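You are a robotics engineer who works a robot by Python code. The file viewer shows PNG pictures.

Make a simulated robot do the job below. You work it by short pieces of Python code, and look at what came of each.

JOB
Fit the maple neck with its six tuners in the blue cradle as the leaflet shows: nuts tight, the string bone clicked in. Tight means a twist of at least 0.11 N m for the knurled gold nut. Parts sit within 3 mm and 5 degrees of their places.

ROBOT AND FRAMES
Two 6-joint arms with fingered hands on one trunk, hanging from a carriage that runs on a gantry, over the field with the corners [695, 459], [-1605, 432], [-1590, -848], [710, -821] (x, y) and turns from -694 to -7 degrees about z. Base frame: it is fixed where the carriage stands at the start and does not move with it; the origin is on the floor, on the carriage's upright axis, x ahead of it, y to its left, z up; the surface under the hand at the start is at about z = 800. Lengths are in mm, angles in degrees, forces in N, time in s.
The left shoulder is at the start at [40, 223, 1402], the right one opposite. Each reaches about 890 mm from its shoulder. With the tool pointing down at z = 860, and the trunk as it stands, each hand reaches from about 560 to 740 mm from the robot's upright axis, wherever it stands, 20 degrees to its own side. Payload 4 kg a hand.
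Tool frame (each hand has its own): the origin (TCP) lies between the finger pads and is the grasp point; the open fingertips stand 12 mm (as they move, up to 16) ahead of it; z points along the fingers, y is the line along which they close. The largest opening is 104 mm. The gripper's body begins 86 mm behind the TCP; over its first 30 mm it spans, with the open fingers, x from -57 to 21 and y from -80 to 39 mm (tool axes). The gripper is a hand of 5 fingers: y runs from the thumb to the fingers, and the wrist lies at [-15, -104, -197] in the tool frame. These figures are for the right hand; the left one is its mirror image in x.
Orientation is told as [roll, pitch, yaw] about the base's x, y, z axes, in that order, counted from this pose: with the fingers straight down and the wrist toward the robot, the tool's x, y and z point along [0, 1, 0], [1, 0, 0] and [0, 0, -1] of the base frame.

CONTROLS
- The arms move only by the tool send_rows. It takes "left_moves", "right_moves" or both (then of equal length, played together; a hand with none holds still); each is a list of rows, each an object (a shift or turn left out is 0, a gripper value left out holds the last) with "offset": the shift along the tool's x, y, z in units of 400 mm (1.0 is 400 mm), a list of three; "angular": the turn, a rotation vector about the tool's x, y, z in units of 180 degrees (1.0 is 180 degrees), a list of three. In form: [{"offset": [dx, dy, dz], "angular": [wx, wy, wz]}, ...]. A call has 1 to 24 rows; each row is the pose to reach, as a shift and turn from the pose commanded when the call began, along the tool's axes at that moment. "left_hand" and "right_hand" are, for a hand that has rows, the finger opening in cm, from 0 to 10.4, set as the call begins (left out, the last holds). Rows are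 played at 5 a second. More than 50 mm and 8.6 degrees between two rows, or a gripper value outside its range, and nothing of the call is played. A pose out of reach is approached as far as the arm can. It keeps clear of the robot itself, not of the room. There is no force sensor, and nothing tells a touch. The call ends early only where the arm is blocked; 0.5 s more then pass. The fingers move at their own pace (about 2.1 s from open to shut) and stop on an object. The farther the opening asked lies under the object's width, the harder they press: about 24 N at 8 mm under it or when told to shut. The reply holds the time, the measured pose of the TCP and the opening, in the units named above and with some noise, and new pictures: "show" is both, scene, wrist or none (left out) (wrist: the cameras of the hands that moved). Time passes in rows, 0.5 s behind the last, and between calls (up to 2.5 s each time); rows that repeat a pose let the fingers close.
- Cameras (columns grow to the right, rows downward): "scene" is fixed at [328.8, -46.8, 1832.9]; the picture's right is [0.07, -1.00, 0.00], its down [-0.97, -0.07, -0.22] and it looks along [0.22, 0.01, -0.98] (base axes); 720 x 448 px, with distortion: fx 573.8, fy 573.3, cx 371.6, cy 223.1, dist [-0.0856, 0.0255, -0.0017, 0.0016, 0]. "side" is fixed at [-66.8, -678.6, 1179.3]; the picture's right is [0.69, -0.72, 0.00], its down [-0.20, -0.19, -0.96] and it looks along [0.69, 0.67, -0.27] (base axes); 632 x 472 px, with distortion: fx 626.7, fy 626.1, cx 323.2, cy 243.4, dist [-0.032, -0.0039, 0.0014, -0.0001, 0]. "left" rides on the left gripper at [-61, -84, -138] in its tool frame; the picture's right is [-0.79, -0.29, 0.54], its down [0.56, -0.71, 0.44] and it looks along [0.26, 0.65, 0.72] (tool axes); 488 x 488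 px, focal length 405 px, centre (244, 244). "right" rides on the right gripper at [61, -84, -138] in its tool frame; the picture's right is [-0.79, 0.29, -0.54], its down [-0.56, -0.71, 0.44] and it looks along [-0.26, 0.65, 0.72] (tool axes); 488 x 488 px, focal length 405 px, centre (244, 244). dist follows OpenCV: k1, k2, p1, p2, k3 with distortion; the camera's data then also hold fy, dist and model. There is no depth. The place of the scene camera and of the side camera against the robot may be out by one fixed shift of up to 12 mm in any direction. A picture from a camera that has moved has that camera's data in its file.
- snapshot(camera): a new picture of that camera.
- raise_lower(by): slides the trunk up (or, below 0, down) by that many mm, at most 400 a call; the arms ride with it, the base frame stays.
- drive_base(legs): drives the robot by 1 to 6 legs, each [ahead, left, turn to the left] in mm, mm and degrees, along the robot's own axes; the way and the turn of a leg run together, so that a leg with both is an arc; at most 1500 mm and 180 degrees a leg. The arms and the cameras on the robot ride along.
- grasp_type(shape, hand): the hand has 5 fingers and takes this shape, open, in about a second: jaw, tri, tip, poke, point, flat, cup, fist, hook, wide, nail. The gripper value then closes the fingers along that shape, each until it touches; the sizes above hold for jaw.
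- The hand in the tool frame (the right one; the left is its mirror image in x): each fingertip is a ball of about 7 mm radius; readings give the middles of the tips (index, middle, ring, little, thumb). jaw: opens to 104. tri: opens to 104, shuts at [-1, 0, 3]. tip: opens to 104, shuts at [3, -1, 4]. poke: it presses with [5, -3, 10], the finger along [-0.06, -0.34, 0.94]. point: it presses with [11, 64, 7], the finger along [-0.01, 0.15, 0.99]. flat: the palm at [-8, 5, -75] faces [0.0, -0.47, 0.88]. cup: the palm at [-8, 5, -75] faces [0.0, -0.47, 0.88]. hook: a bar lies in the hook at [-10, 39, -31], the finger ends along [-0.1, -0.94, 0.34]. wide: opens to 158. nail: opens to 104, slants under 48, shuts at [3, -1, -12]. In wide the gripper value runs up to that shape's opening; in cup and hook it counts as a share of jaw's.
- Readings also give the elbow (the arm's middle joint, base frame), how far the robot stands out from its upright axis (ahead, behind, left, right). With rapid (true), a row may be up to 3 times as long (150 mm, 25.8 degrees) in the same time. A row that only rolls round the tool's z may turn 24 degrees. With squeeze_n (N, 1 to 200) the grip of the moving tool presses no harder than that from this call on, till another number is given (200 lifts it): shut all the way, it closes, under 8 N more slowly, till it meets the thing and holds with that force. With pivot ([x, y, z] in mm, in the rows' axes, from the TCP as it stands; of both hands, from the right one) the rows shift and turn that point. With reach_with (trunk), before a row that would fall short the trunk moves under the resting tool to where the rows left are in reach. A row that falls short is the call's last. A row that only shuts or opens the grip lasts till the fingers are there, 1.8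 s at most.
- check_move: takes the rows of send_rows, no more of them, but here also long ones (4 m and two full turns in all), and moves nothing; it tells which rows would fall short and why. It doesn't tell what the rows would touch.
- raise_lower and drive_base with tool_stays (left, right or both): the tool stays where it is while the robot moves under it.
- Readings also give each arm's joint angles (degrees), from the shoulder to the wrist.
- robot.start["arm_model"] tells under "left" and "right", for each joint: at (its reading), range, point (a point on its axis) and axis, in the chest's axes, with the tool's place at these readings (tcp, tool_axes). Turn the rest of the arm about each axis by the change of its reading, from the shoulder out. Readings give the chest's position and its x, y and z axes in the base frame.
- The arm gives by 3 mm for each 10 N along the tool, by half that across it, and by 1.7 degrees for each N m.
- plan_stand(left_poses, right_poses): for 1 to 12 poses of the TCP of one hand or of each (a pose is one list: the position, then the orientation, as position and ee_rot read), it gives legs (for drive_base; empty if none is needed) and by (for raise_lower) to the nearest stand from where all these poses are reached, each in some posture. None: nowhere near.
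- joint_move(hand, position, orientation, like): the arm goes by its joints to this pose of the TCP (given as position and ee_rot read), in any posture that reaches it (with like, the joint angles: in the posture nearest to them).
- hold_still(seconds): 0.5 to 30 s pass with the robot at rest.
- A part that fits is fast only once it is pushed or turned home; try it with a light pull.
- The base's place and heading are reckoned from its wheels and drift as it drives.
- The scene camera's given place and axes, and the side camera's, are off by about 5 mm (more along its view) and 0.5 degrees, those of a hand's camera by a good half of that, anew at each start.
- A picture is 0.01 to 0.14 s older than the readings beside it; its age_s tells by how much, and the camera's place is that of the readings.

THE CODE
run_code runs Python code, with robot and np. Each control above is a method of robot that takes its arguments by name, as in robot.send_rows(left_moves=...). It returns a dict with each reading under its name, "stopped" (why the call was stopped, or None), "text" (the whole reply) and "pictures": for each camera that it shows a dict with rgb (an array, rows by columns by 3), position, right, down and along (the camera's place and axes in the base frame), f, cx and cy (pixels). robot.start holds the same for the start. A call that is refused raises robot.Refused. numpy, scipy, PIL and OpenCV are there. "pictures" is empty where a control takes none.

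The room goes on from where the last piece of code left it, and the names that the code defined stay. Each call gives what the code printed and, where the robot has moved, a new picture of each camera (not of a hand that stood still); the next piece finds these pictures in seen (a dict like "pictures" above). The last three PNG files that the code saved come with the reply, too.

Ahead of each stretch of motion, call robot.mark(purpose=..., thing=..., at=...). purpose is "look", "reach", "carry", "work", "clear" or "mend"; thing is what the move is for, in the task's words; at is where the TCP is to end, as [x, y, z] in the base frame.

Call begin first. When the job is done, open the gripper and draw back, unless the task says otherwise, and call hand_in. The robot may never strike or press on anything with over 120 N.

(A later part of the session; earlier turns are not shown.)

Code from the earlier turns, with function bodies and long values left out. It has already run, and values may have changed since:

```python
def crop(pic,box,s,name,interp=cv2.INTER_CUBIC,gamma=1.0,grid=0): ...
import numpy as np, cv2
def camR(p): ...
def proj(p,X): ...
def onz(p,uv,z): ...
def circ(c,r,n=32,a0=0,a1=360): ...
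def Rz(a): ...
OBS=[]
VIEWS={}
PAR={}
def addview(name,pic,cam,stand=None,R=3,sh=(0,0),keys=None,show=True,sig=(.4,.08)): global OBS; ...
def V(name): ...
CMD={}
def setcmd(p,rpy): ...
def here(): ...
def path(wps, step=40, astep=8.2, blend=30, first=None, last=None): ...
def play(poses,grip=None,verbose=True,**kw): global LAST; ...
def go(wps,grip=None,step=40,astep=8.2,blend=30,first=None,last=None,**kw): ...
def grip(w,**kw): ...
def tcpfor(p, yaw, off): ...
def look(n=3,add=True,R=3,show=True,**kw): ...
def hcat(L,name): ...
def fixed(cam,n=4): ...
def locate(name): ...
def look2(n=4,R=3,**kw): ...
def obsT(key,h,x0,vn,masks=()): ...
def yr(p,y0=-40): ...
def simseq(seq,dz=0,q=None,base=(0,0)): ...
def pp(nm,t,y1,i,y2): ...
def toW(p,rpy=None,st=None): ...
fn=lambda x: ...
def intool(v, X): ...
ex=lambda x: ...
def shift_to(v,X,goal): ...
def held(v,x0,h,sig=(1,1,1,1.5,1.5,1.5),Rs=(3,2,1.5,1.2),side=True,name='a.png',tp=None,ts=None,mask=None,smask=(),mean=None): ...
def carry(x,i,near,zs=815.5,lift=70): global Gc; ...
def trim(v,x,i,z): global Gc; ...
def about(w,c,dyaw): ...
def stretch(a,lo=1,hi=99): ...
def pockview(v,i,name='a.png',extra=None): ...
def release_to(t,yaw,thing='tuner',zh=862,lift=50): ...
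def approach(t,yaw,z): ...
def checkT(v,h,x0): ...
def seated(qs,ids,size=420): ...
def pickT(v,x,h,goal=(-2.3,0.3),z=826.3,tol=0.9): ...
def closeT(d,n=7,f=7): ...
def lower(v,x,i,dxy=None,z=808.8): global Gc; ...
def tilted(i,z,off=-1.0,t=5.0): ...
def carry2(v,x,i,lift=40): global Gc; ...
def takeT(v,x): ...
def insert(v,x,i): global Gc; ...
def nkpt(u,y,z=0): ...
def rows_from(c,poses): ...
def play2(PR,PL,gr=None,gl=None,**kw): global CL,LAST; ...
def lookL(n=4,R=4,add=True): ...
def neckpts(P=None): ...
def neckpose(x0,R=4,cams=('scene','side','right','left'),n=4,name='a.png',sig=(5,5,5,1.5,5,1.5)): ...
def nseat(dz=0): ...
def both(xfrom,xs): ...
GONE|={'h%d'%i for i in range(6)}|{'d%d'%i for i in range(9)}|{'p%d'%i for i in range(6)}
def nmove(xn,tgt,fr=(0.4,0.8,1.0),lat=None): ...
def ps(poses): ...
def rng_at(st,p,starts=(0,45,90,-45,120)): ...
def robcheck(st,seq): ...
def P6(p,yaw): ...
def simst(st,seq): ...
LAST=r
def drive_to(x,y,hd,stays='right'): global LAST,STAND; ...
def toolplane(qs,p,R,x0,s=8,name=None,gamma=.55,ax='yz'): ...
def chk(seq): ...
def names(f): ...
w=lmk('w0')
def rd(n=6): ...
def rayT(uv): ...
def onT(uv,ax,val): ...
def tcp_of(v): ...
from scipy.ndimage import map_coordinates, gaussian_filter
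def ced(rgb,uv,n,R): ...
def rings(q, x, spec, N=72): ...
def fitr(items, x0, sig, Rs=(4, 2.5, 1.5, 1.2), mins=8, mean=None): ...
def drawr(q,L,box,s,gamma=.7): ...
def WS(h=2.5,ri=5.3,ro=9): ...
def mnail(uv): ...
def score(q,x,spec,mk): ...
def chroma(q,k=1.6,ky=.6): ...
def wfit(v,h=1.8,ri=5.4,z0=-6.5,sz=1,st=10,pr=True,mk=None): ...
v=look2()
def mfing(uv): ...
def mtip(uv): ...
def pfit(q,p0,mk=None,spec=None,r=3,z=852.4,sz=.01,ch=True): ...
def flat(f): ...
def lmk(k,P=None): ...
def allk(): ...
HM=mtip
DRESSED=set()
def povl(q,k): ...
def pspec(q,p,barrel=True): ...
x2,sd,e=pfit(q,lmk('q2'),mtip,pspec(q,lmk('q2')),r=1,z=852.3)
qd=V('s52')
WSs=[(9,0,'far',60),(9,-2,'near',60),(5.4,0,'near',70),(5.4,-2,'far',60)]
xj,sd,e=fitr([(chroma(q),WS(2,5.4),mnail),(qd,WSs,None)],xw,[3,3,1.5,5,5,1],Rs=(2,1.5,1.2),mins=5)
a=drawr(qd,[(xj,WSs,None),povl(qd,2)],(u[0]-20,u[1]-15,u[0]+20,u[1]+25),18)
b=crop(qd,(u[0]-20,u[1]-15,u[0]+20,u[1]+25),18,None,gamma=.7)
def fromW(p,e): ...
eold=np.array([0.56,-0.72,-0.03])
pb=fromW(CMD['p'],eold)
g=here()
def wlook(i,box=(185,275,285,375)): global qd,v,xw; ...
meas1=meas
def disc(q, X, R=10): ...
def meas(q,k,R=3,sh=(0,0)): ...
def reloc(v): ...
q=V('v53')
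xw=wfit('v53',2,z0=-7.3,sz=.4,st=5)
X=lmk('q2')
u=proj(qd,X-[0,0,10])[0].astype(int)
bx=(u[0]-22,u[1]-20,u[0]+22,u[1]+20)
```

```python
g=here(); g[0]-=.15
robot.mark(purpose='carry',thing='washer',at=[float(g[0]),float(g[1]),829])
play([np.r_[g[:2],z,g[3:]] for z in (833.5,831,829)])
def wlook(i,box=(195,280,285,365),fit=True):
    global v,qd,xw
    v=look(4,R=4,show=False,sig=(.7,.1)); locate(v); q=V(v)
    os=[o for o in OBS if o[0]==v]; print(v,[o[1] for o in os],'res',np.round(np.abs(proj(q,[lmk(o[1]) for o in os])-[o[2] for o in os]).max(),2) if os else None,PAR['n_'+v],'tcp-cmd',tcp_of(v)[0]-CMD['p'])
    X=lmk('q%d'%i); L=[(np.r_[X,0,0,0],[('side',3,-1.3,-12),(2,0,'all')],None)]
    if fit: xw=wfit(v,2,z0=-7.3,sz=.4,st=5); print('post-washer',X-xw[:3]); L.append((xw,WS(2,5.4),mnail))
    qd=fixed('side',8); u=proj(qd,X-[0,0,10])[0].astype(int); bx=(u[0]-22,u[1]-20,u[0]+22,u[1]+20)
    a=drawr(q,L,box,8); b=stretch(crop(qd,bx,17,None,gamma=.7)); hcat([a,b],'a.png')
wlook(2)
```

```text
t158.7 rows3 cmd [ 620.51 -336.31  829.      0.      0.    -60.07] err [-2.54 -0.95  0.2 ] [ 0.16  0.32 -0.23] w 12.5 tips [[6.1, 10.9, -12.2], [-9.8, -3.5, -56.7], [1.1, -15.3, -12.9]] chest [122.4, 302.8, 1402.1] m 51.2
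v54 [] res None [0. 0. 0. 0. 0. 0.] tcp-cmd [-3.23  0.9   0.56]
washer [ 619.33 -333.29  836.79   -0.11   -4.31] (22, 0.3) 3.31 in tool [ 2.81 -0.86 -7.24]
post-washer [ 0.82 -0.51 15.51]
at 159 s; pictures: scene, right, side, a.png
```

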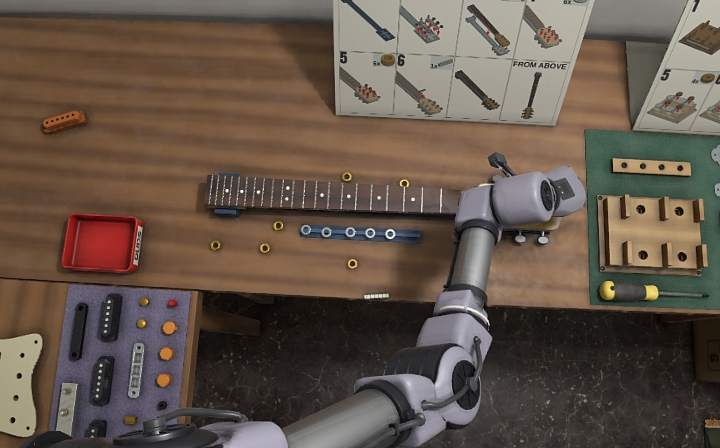

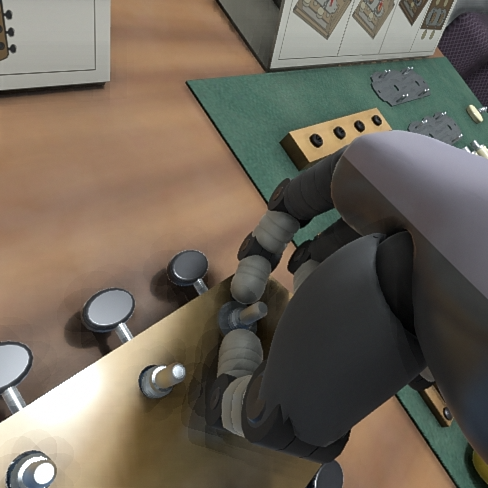

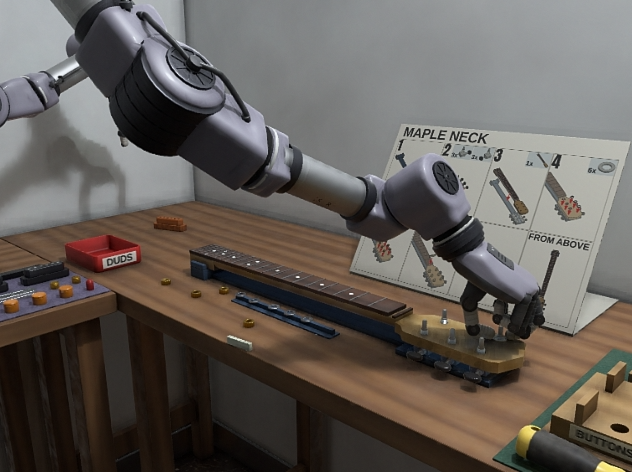

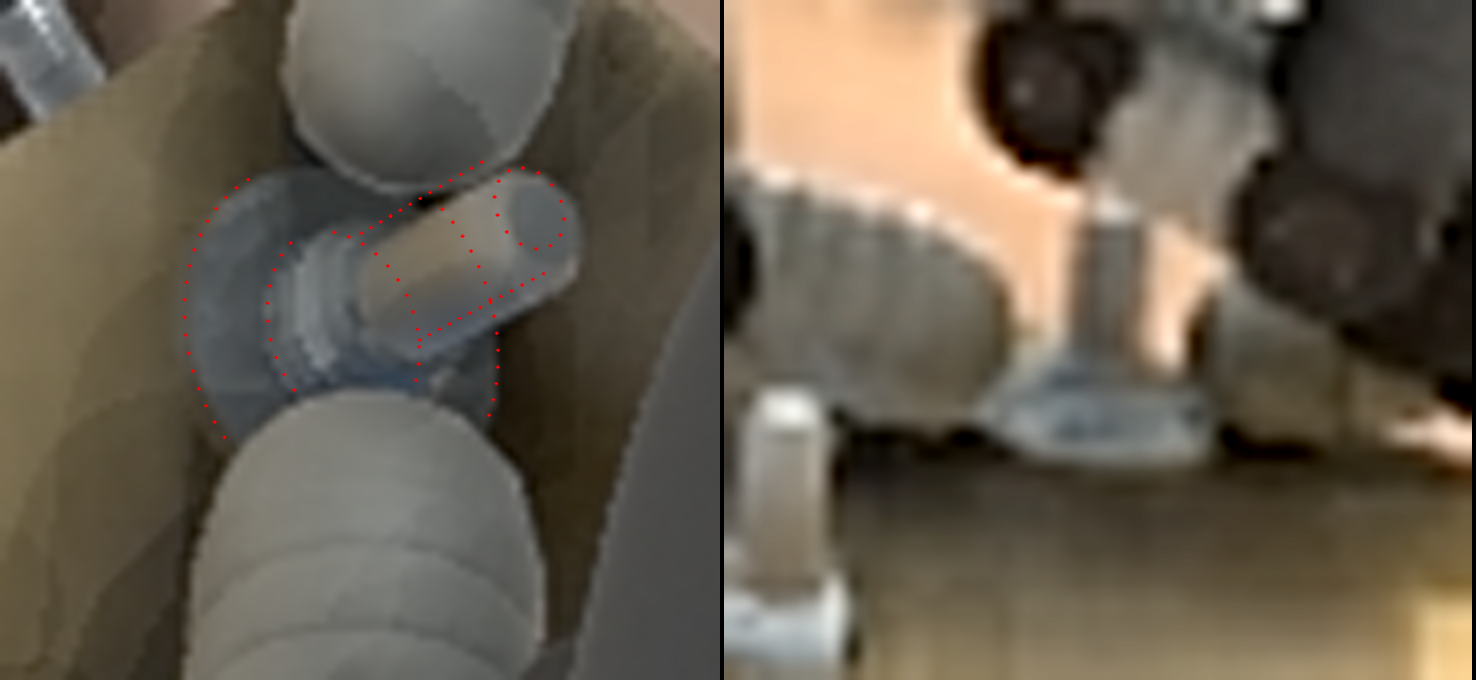

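```python
def disc(q,X,R=10):
    g=np.asarray(q['rgb'],np.float32)[...,2]; u0=proj(q,X)[0]
    ri=proj(q,np.vstack([circ(X,r,12)[0] for r in (.6,1.3)]))-u0; ro=proj(q,circ(X,2.6,16)[0])-u0
    G=np.stack(np.meshgrid(np.arange(-R,R+.1,.5),np.arange(-R,R+.1,.5)),-1).reshape(-1,2)+u0
    f=lambda r:map_coordinates(g,[G[:,None,1]+r[None,:,1],G[:,None,0]+r[None,:,0]],order=1,mode='nearest')
    S=np.percentile(f(ri),15,axis=1)-np.percentile(f(ro),75,axis=1); k=S.argmax()
    if S[k]<22: return None
    u=G[k]; rr=np.linalg.norm(ro,axis=1).mean()
    for it in range(3):
        yy,xx=np.mgrid[max(0,int(u[1]-rr-2)):min(488,int(u[1]+rr+3)),max(0,int(u[0]-rr-2)):min(488,int(u[0]+rr+3))]; d=np.hypot(xx-u[0],yy-u[1]); w=g[yy,xx]
        hi=np.median(w[d<.45*rr]); w=np.clip((w-(hi-S[k]))/S[k]*1.6-.3,0,1)*(d<rr); u=np.array([(w*xx).sum(),(w*yy).sum()])/w.sum()
    return u,S[k],1
for n in ('v53','v54'): reloc(n)
def to_washer(k,yaw=-98,zh=816):
    global v,w
    w=lmk('w%d'%k); p=tcpfor(w,yaw,np.array([4.0,-1.1,0.])); g=here()
    robot.mark(purpose='clear',thing='washer',at=[float(g[0]),float(g[1]),865])
    grip(2.4)
    robot.mark(purpose='reach',thing='washer',at=[float(p[0]),float(p[1]),zh])
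    go([np.r_[g[:2],872,g[3:]],np.r_[p[:2],868,0,0,yaw],np.r_[p[:2],zh,0,0,yaw]],blend=20,first=10,last=8)
    v=look2(); print('washer in tool',intool(v,w),'tcp-cmd',tcp_of(v)[0]-CMD['p'])
    a=drawr(V(v),[(np.r_[w,0,0,0],WS(2,5.4),None)],(170,250,300,400),5)
    qd=fixed('side',6); u=proj(qd,[596,-291,838])[0].astype(int); b=crop(qd,(u[0]-60,u[1]-35,u[0]+60,u[1]+30),7,None,gamma=.8); hcat([a,b],'a.png')
DRESSED.add('q2'); to_washer(1)
```

```text
v53 ['q0', 'q1'] res 0.24 [ 1.42  0.59  0.38 -0.01 -0.08 -0.29] tcp-cmd [-2.13 -0.4   0.68]
v54 ['q0', 'q1'] res 0.33 [ 1.14 -0.74 -0.42 -0.05 -0.05 -0.34] tcp-cmd [-2.58  0.11  0.22]
t160.1 rows1 cmd [ 620.51 -336.31  829.      0.      0.    -60.07] err [-2.54 -0.75  0.  ] [ 0.16  0.32 -0.23] w 23.8 tips [[8.2, 18.2, -12.6], [-10.5, -4.1, -47.7], [0.4, -19.9, -13.6]] chest [122.4, 302.8, 1402.1] m 51.2
t163.4 rows14 cmd [532.58 -66.79 816.     0.     0.   -98.  ] err [-0.14 -0.73  1.8 ] [-0.17  0.23  0.3 ] w 24.2 tips [[8.2, 18.2, -12.6], [-9.7, -4.7, -47.3], [0.4, -19.9, -13.6]] chest [122.4, 302.8, 1402.1] m 15.0
v55 ['w1', 'q3', 'e7', 'e8'] res 0.33 [ 0.49 -1.2  -0.49 -0.04 -0.03 -0.03]
washer in tool [ 4.14 -1.47  3.22] tcp-cmd [-0.18 -0.35 -0.04]
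at 163 s; pictures: scene, right, side, a.png
```

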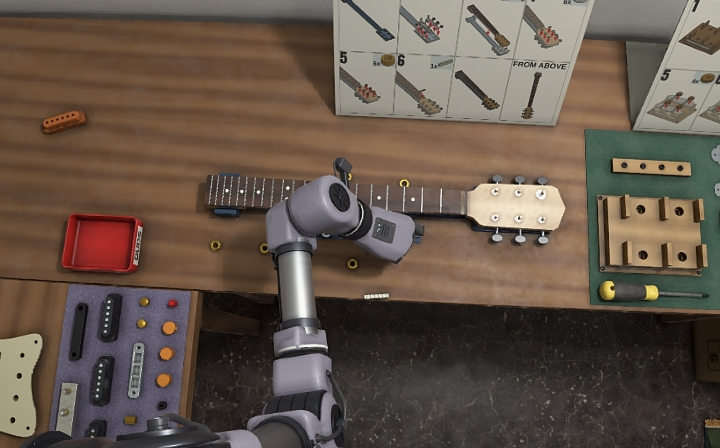

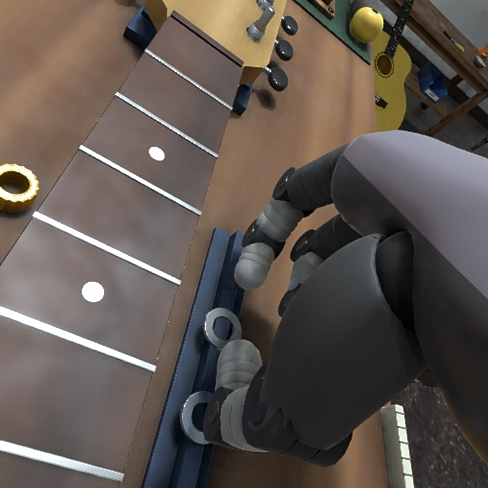

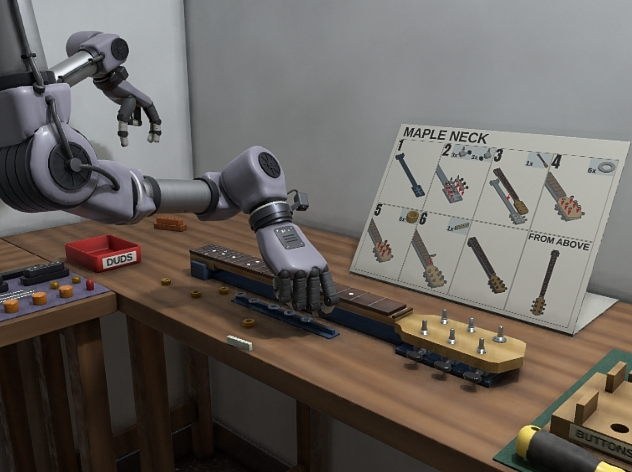

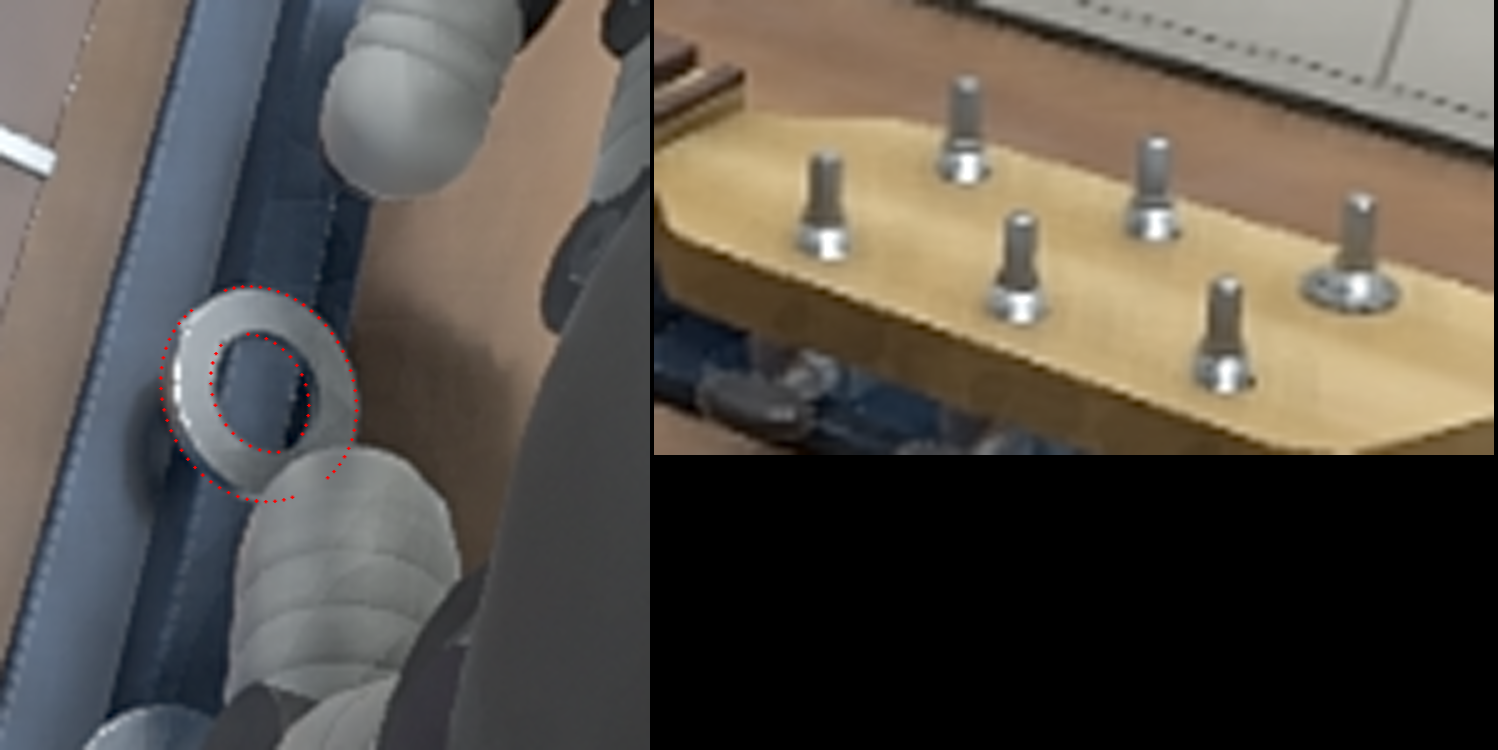

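```python
EH=np.array([-2.2,0.])
def pick_washer(k,i,yaw=-60,goal=(4.0,-1.1)):
    g=here()+shift_to(v,w,np.array(goal)); 
    robot.mark(purpose='reach',thing='washer',at=[float(g[0]),float(g[1]),804])
    play([np.r_[g[:2],z,g[3:]] for z in (810,805.5,803.2)])
    grip(0,squeeze_n=5); GONE.add('w%d'%k)
    wd=LAST['right_gripper_width']
    if not 10.5<wd<18.5: print('odd width'); return
    p=tcpfor(lmk('q%d'%i),yaw,np.array([2.5,-1.6,0]))[:2]-EH
    robot.mark(purpose='carry',thing='washer',at=[float(p[0]),float(p[1]),850])
    d=(p-g[:2])/np.linalg.norm(p-g[:2])
    P=[np.r_[g[:2],z,g[3:]] for z in (811,819,827)]
    keep=dict(CMD); setcmd(P[-1][:3],P[-1][3:])
    P+=list(path([np.r_[g[:2],868,g[3:]],np.r_[p,868,0,0,yaw],np.r_[p,850,0,0,yaw]],blend=18,first=12,last=6)); setcmd(keep['p'],keep['rpy'])
    play(P); wlook(i)
pick_washer(1,1)
```

```text
in tool [ 4.14 -1.47  3.22] shift [0.19 0.35 0.  ]
t164.3 rows3 cmd [532.77 -66.44 803.2    0.     0.   -98.  ] err [-1.53  0.12  2.8 ] [-0.18  0.13  0.3 ] w 24.4 tips [[8.2, 18.2, -12.6], [-9.7, -4.7, -47.3], [0.4, -19.9, -13.6]] chest [122.5, 302.7, 1402.2] m 23.0
t165.0 rows1 cmd [532.77 -66.44 803.2    0.     0.   -98.  ] err [-1.23  0.12  2.9 ] [-0.18  0.13  0.3 ] w 15.6 tips [[7.0, 12.5, -12.1], [-9.7, -4.7, -47.3], [-0.3, -15.7, -12.9]] chest [122.6, 302.6, 1402.1] m 24.1
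t168.4 rows15 cmd [ 620.63 -294.44  850.      0.      0.    -60.  ] err [-0.39 -0.53  0.9 ] [0.04 0.14 0.  ] w 9.7 tips [[7.5, 10.3, -10.9], [-10.4, -2.1, -57.0], [-0.3, -15.7, -12.9]] chest [122.5, 302.8, 1402.1] m 15.4
v56 ['q0'] res 0.01 [-0.45  0.33 -0.11  0.02  0.02 -0.01] tcp-cmd [-0.96 -0.41 -0.35]
washer [ 621.19 -290.61  856.91    1.32   -0.97] (43, 0.14) 4.88 in tool [ 3.44 -2.92 -7.26]
post-washer [-1.39 -1.19 -4.6 ]
at 168 s; pictures: scene, right, side, a.png
```

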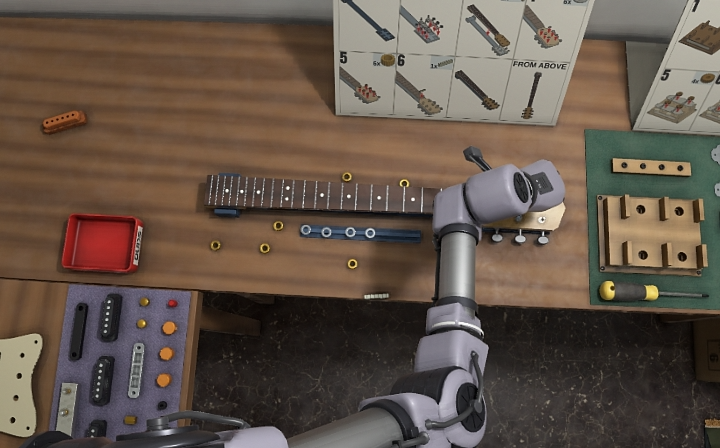

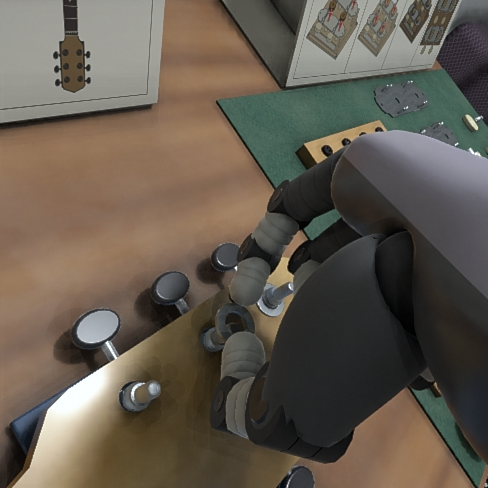

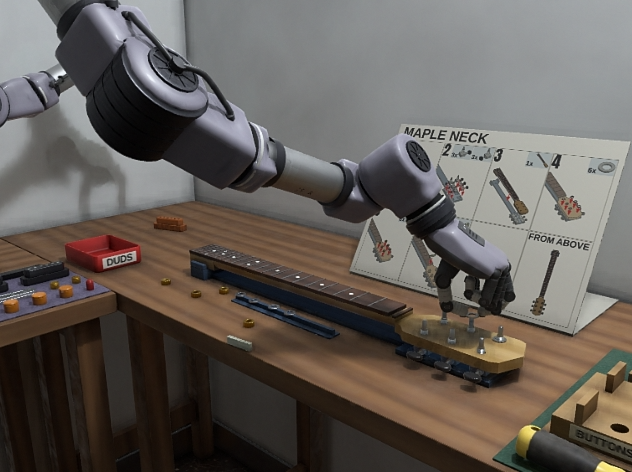

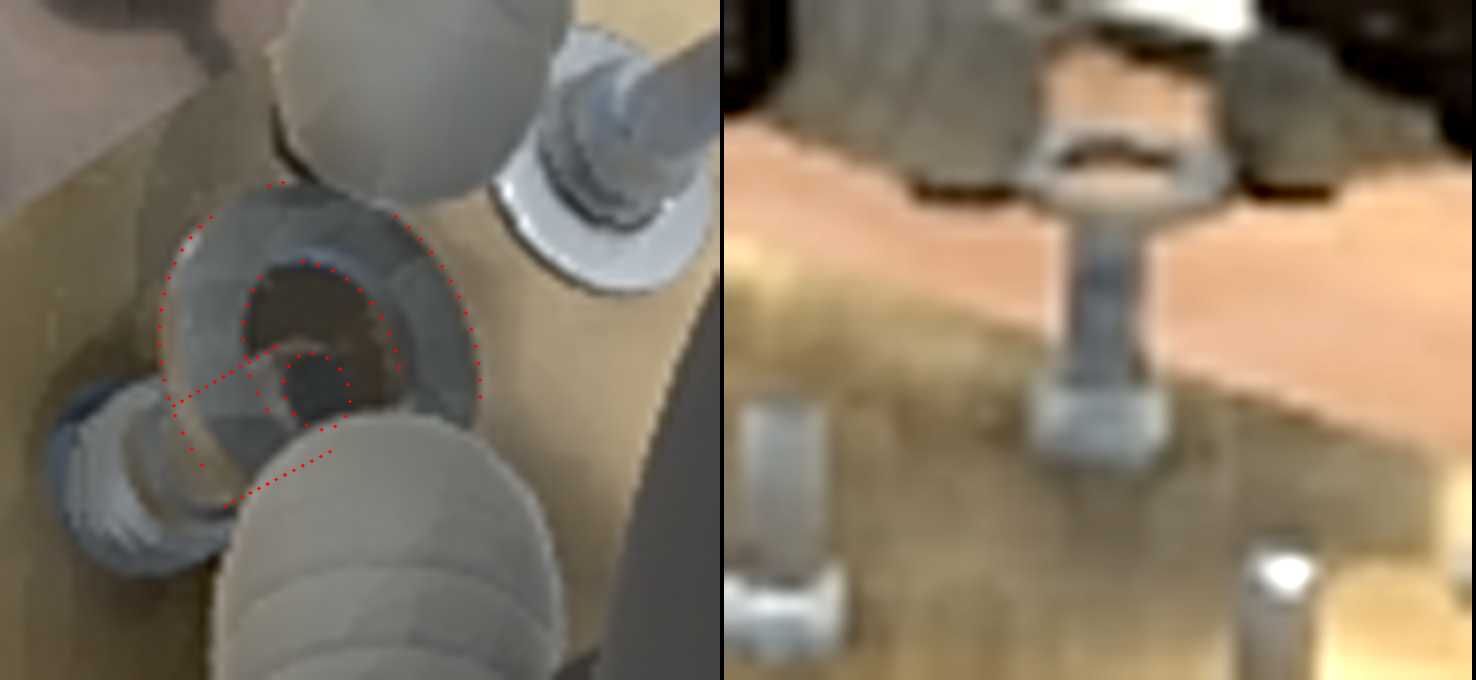

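```python
def lower1(i,d,zs=(847.5,843,838.5,836)):
    g=here(); g[:2]+=d
    robot.mark(purpose='carry',thing='washer',at=[float(g[0]),float(g[1]),829])
    play([np.r_[g[:2],z,g[3:]] for z in zs]); wlook(i)
lower1(1,[-1.2,-.6])
```

```text
t169.4 rows4 cmd [ 619.43 -295.04  836.      0.      0.    -60.  ] err [-1.19 -0.63  1.8 ] [0.04 0.14 0.  ] w 9.7 tips [[7.5, 10.3, -10.9], [-10.4, -2.1, -57.0], [-0.3, -15.7, -12.9]] chest [122.5, 302.8, 1402.1] m 61.6
v57 ['q0'] res 0.01 [ 0.38  0.49 -0.26  0.03 -0.02  0.01] tcp-cmd [-1.08  0.44  2.23]
washer [ 620.39 -290.15  845.52    1.37   -0.92] (33, 0.16) 4.11 in tool [ 3.97 -2.82 -7.3 ]
post-washer [-0.59 -1.65  6.79]
at 169 s; pictures: scene, right, side, a.png
```

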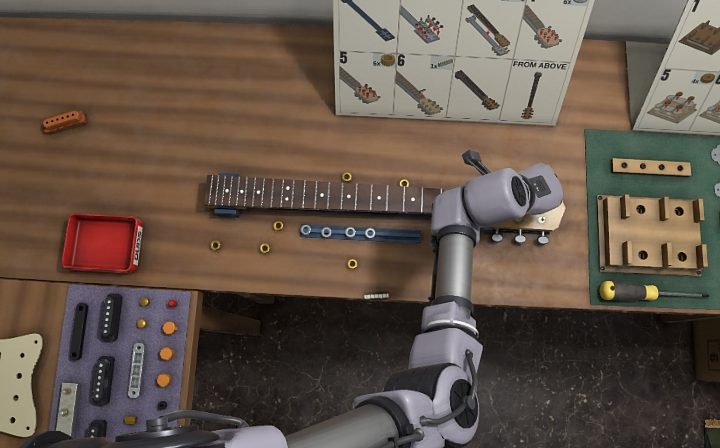

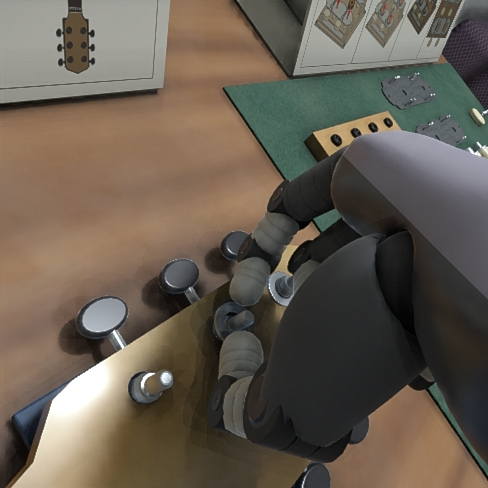

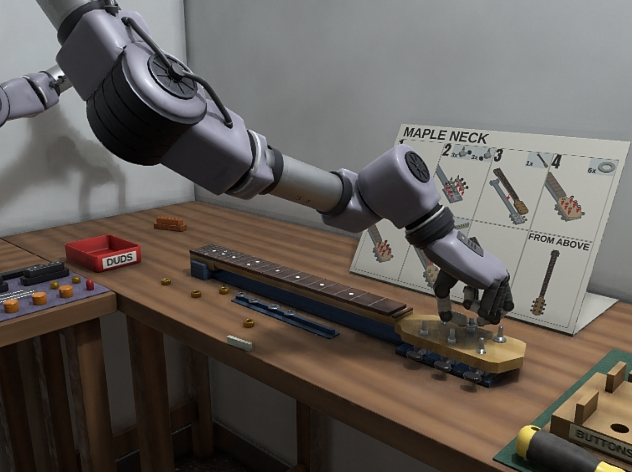

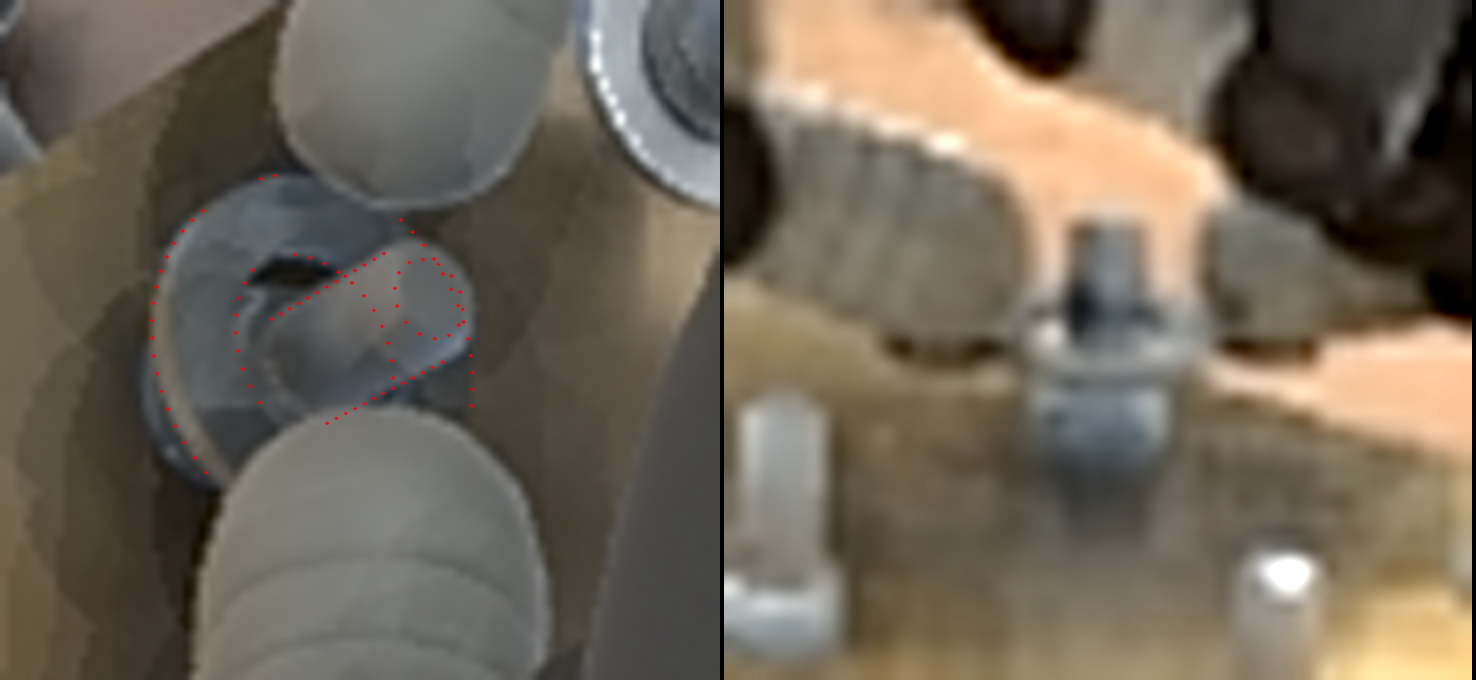

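```python
lower1(1,[-.6,-.2],(833.5,831,828.7))
```

```text
t170.3 rows3 cmd [ 618.83 -295.24  828.7     0.      0.    -60.  ] err [-1.69 -0.63  1.2 ] [0.04 0.14 0.  ] w 9.7 tips [[7.5, 10.3, -10.9], [-10.4, -2.1, -57.0], [-0.3, -15.7, -12.9]] chest [122.5, 302.8, 1402.1] m 60.5
v58 ['q0'] res 0.01 [ 0.66  0.08 -0.09  0.01 -0.03  0.01] tcp-cmd [-1.5   0.32  1.03]
washer [ 619.5  -291.5   837.      3.     -6.89] (32, 0.23) 3.7 in tool [ 3.56 -1.88 -7.27]
post-washer [ 0.3  -0.3  15.31]
at 170 s; pictures: scene, right, side, a.png
```

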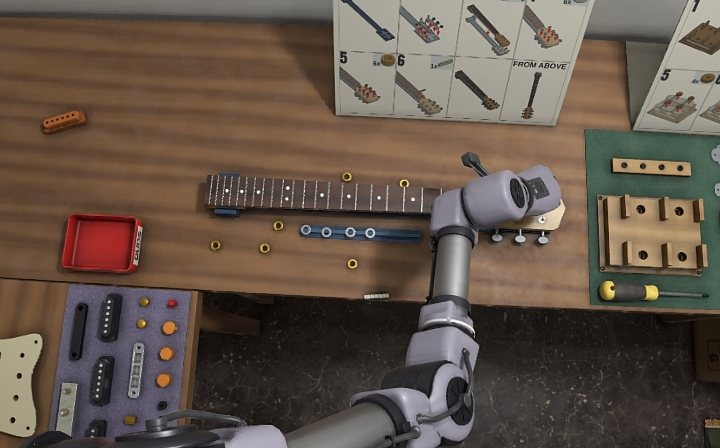

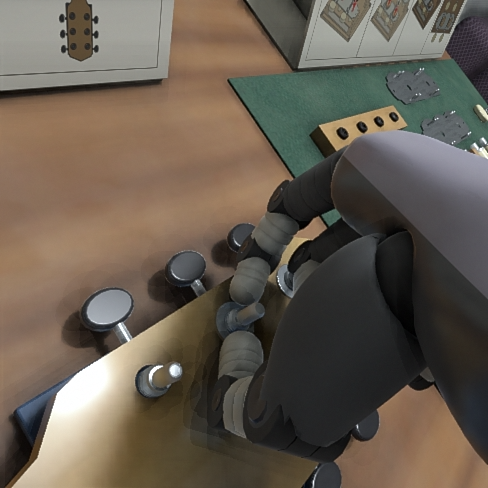

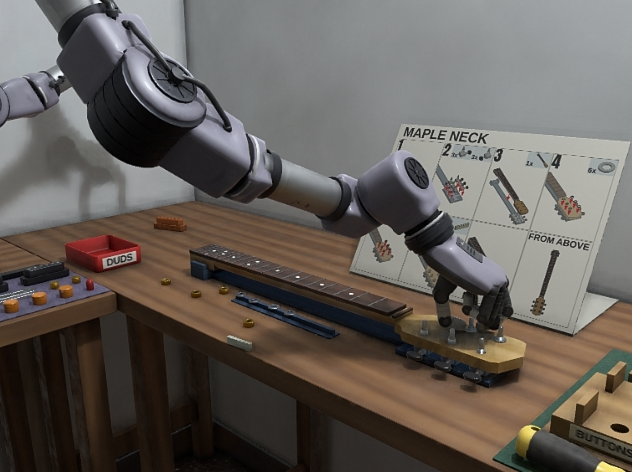

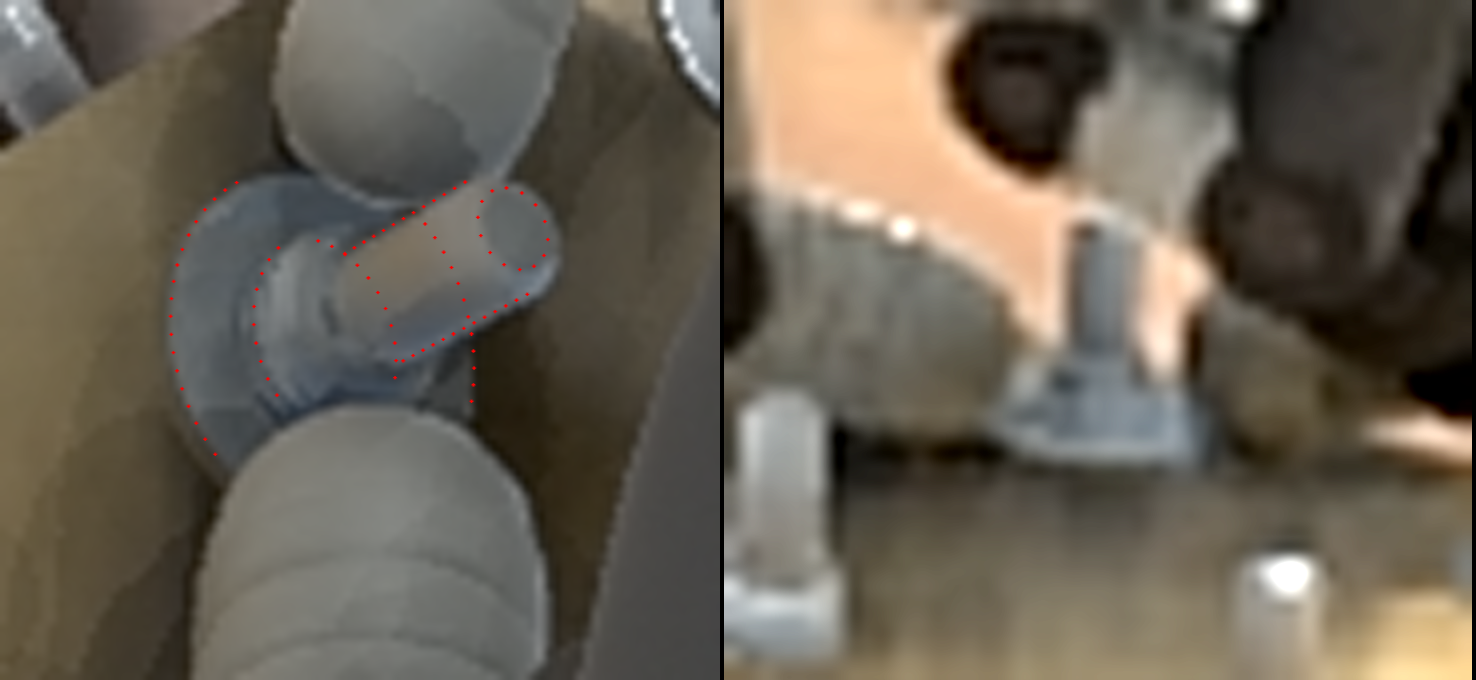

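```python
DRESSED.add('q1'); to_washer(2)
```

```text
t171.8 rows1 cmd [ 618.83 -295.24  828.7     0.      0.    -60.  ] err [-2.09 -1.03  1.2 ] [0.04 0.14 0.  ] w 23.7 tips [[8.2, 19.0, -11.5], [-10.0, -3.6, -47.7], [-0.4, -20.2, -13.1]] chest [122.4, 302.8, 1402.1] m 60.5
t175.0 rows14 cmd [532.17 -30.8  816.     0.     0.   -98.  ] err [-1.66 -0.21 -0.2 ] [-0.18  0.13 -0.  ] w 23.7 tips [[8.2, 19.0, -11.5], [-10.5, -4.2, -46.7], [0.6, -20.3, -13.3]] chest [122.4, 302.7, 1402.1] m 14.1
v59 ['w2', 'e6', 'e7', 'e8'] res 0.34 [ 0.47  0.35 -0.27 -0.   -0.01 -0.04]
washer in tool [ 5.4  -0.89  2.37] tcp-cmd [-1.36  0.41 -0.91]
at 175 s; pictures: scene, right, side, a.png
```

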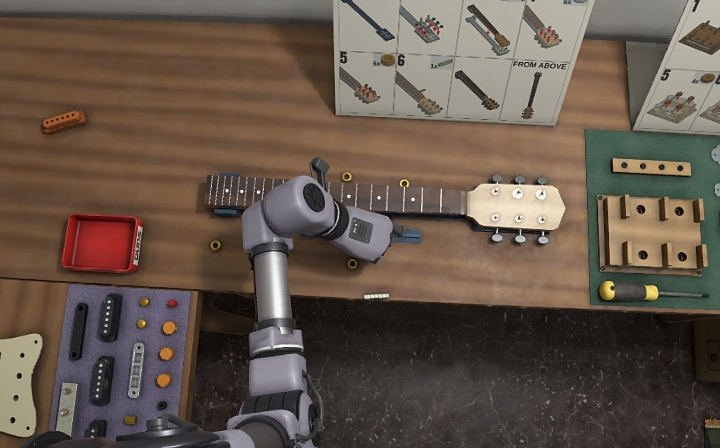

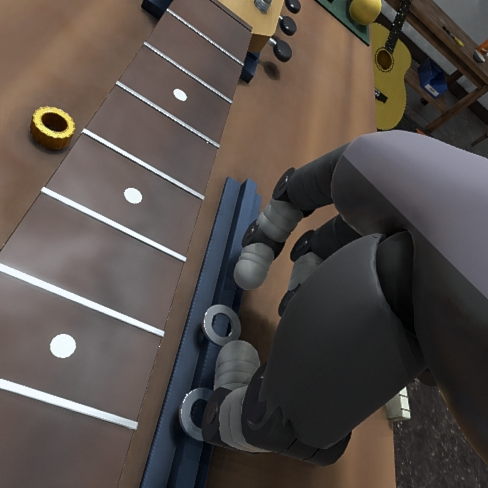

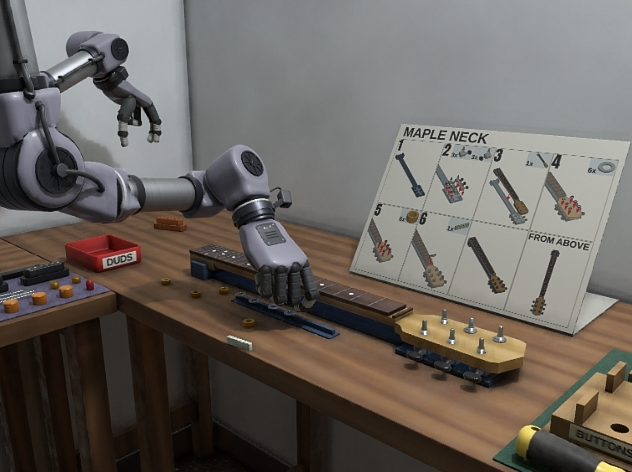

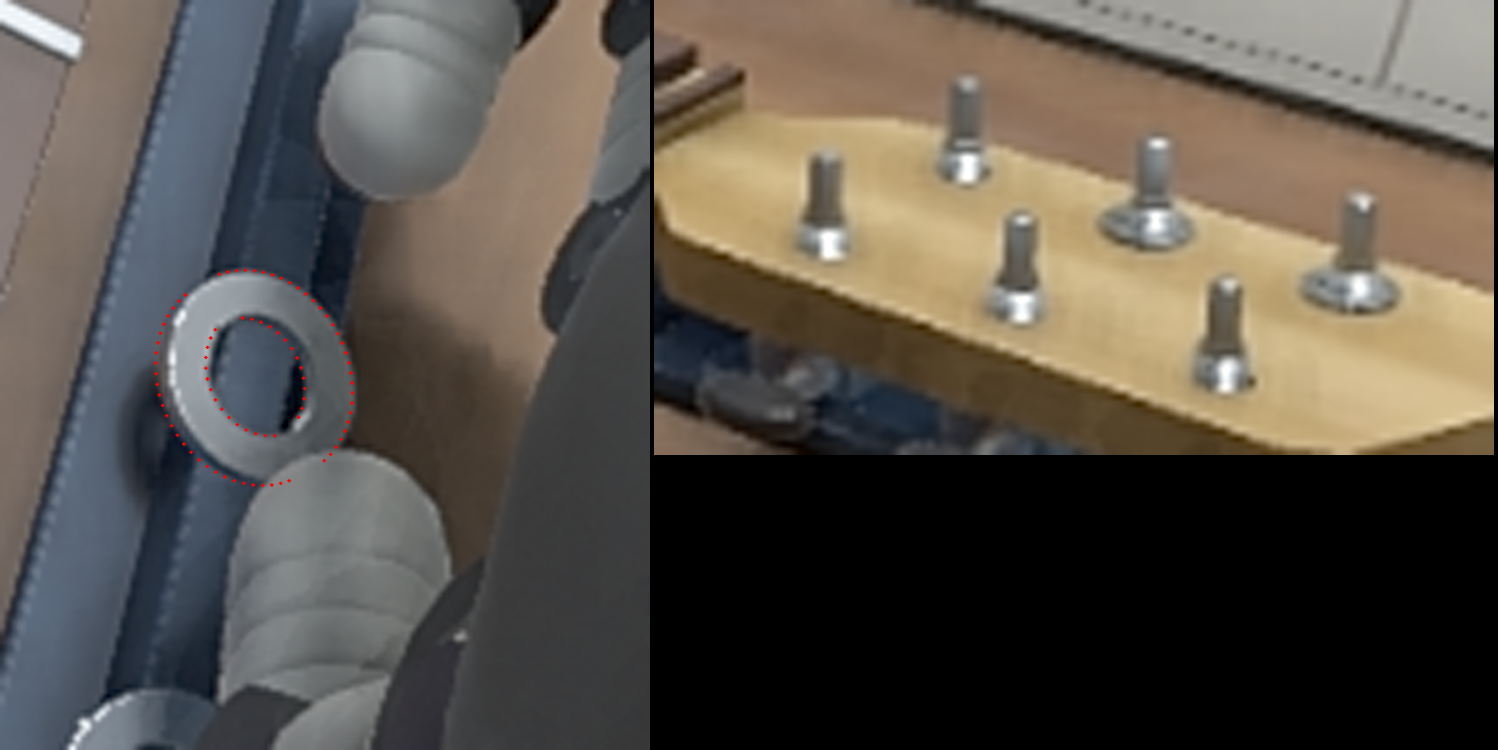

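```python
def sideq(n=8):
    q=fixed('side',n); q['cy']=q['cy']-.55; return q
def wlook(i,box=(195,280,285,365),fit=True):
    global v,qd,xw
    v=look(4,R=4,show=False,sig=(.7,.1)); locate(v); q=V(v)
    os=[o for o in OBS if o[0]==v]; print(v,[o[1] for o in os],'res',np.round(np.abs(proj(q,[lmk(o[1]) for o in os])-[o[2] for o in os]).max(),2) if os else None,PAR['n_'+v],'tcp-cmd',tcp_of(v)[0]-CMD['p'])
    X=lmk('q%d'%i); PP=(np.r_[X,0,0,0],[('side',3,-1.3,-12),(2,0,'all')],None); qd=sideq()
    xw=wfit(v,2,z0=-7,sz=.4,st=5); print('hand only: post-washer',X-xw[:3])
    xw,sd,e=fitr([(chroma(q),WS(2,5.4),mnail),(qd,WSs,None)],xw,[3,3,1.5,5,5,1],Rs=(2,1.5,1.2),mins=5); print('both: post-washer',X-xw[:3],e)
    u=proj(qd,X-[0,0,10])[0].astype(int); bx=(u[0]-22,u[1]-20,u[0]+22,u[1]+20)
    a=drawr(q,[PP,(xw,WS(2,5.4),mnail)],box,8); b=drawr(dict(qd,rgb=np.clip((qd['rgb']-20)*1.5,0,255)),[(xw,WSs,None),(PP[0],[('side',3,-1.3,-6),(2.5,-.15,'far'),('side',5,-14.2,-18)],None)],bx,17,gamma=.8); hcat([a,b],'a.png')
EH=np.array([-1.2,0.3]); pick_washer(2,0,goal=(4.2,-1.1))
```

```text
in tool [ 5.4  -0.89  2.37] shift [ 1.16 -0.37  0.  ]
t175.8 rows3 cmd [533.33 -31.17 803.2    0.     0.   -98.  ] err [-1.33 -1.14  2.6 ] [-0.3   0.04  0.  ] w 24.3 tips [[8.3, 18.0, -12.3], [-10.5, -4.2, -46.7], [-0.4, -20.2, -13.1]] chest [122.5, 302.7, 1402.2] m 22.1
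t176.5 rows1 cmd [533.33 -31.17 803.2    0.     0.   -98.  ] err [-0.83 -1.14  2.2 ] [-0.32 -0.16  0.1 ] w 15.0 tips [[6.5, 12.6, -11.6], [-10.5, -4.2, -46.7], [1.0, -15.8, -13.0]] chest [122.6, 302.6, 1402.1] m 23.2
t179.9 rows15 cmd [ 619.32 -252.84  850.      0.      0.    -60.  ] err [-0.31 -2.02  1.9 ] [-0.27  0.07  0.1 ] w 12.5 tips [[7.5, 11.0, -12.0], [-10.4, -3.1, -57.2], [0.2, -15.5, -13.9]] chest [122.4, 302.8, 1402.1] m 14.9
v60 [] res None [0. 0. 0. 0. 0. 0.] tcp-cmd [-1.48 -0.35  1.  ]
washer [ 618.81 -250.39  858.03   -0.26    0.02] (38, 0.14) 5.33 in tool [ 2.23 -1.92 -7.05]
hand only: post-washer [ 0.67  0.48 -5.72]
both: post-washer [ 0.63  0.32 -6.05] (80, 0.24)
at 180 s; pictures: scene, right, side, a.png
```

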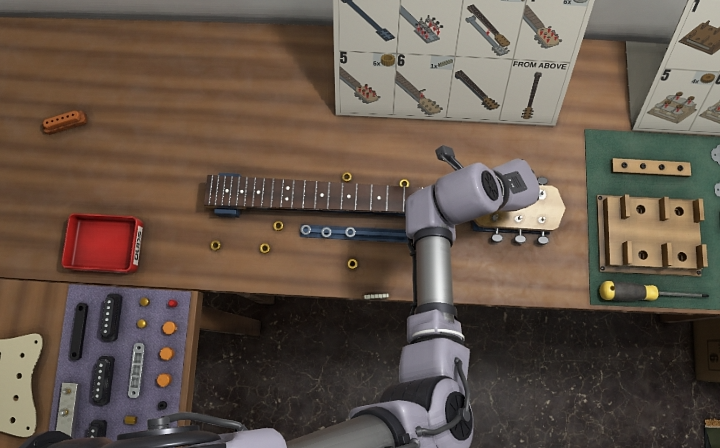

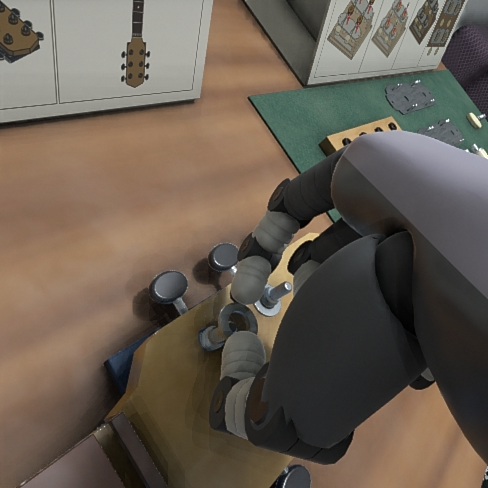

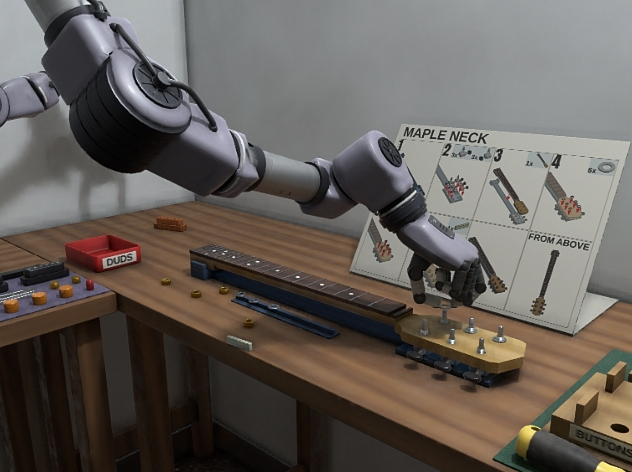

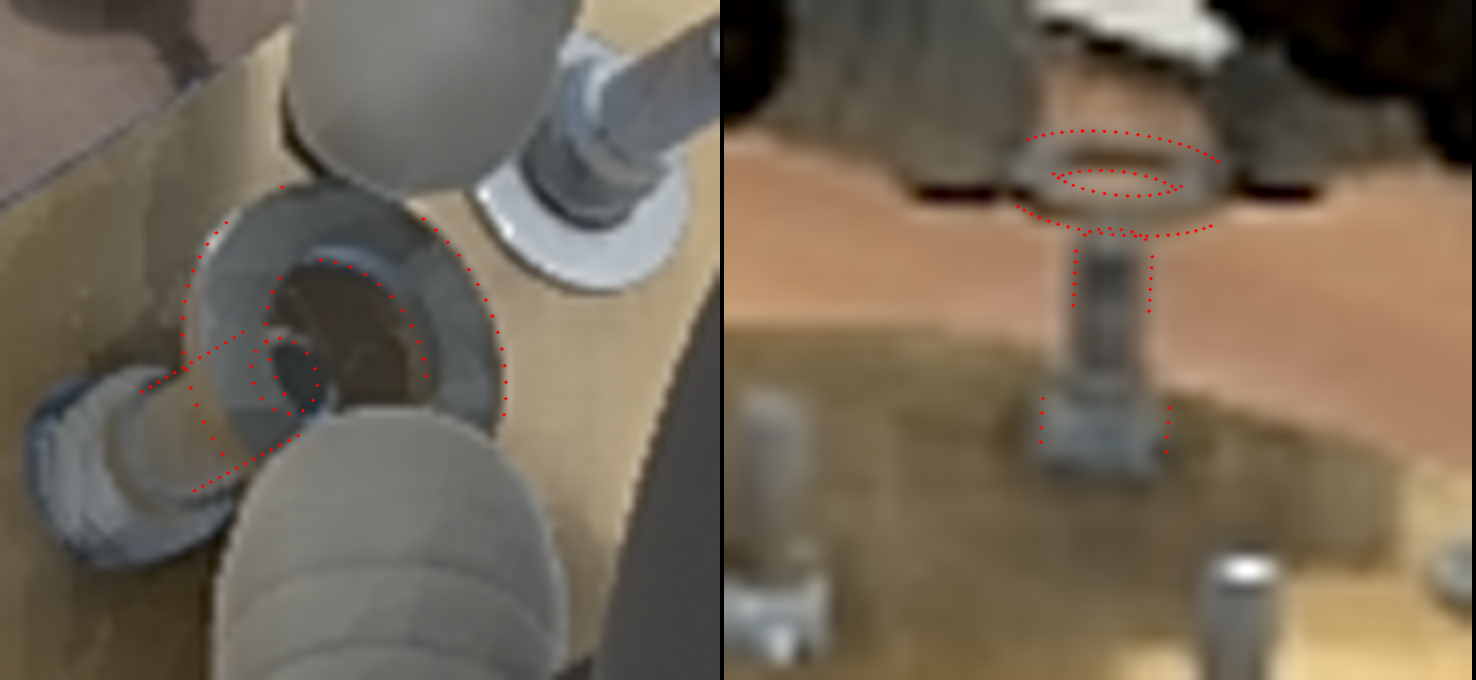

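```python
ZS=(847,842,837,834,831.3,828.7)
lower1(0,[.7,0],ZS)
```

```text
t181.5 rows6 cmd [ 620.02 -252.84  828.7     0.      0.    -60.  ] err [-1.11 -1.12  0.7 ] [-0.27  0.07  0.1 ] w 12.0 tips [[7.0, 10.3, -11.6], [-10.4, -3.1, -57.2], [0.2, -16.7, -13.8]] chest [122.3, 302.8, 1402.1] m 56.5
v61 [] res None [0. 0. 0. 0. 0. 0.] tcp-cmd [-1.32  0.91  0.4 ]
washer [ 620.06 -250.07  836.13    1.24    2.66] (32, 0.11) 3.74 in tool [ 2.1  -0.9  -7.03]
hand only: post-washer [-0.58  0.17 16.18]
both: post-washer [-0.57  0.32 16.35] (66, 0.23)
at 181 s; pictures: scene, right, side, a.png
```

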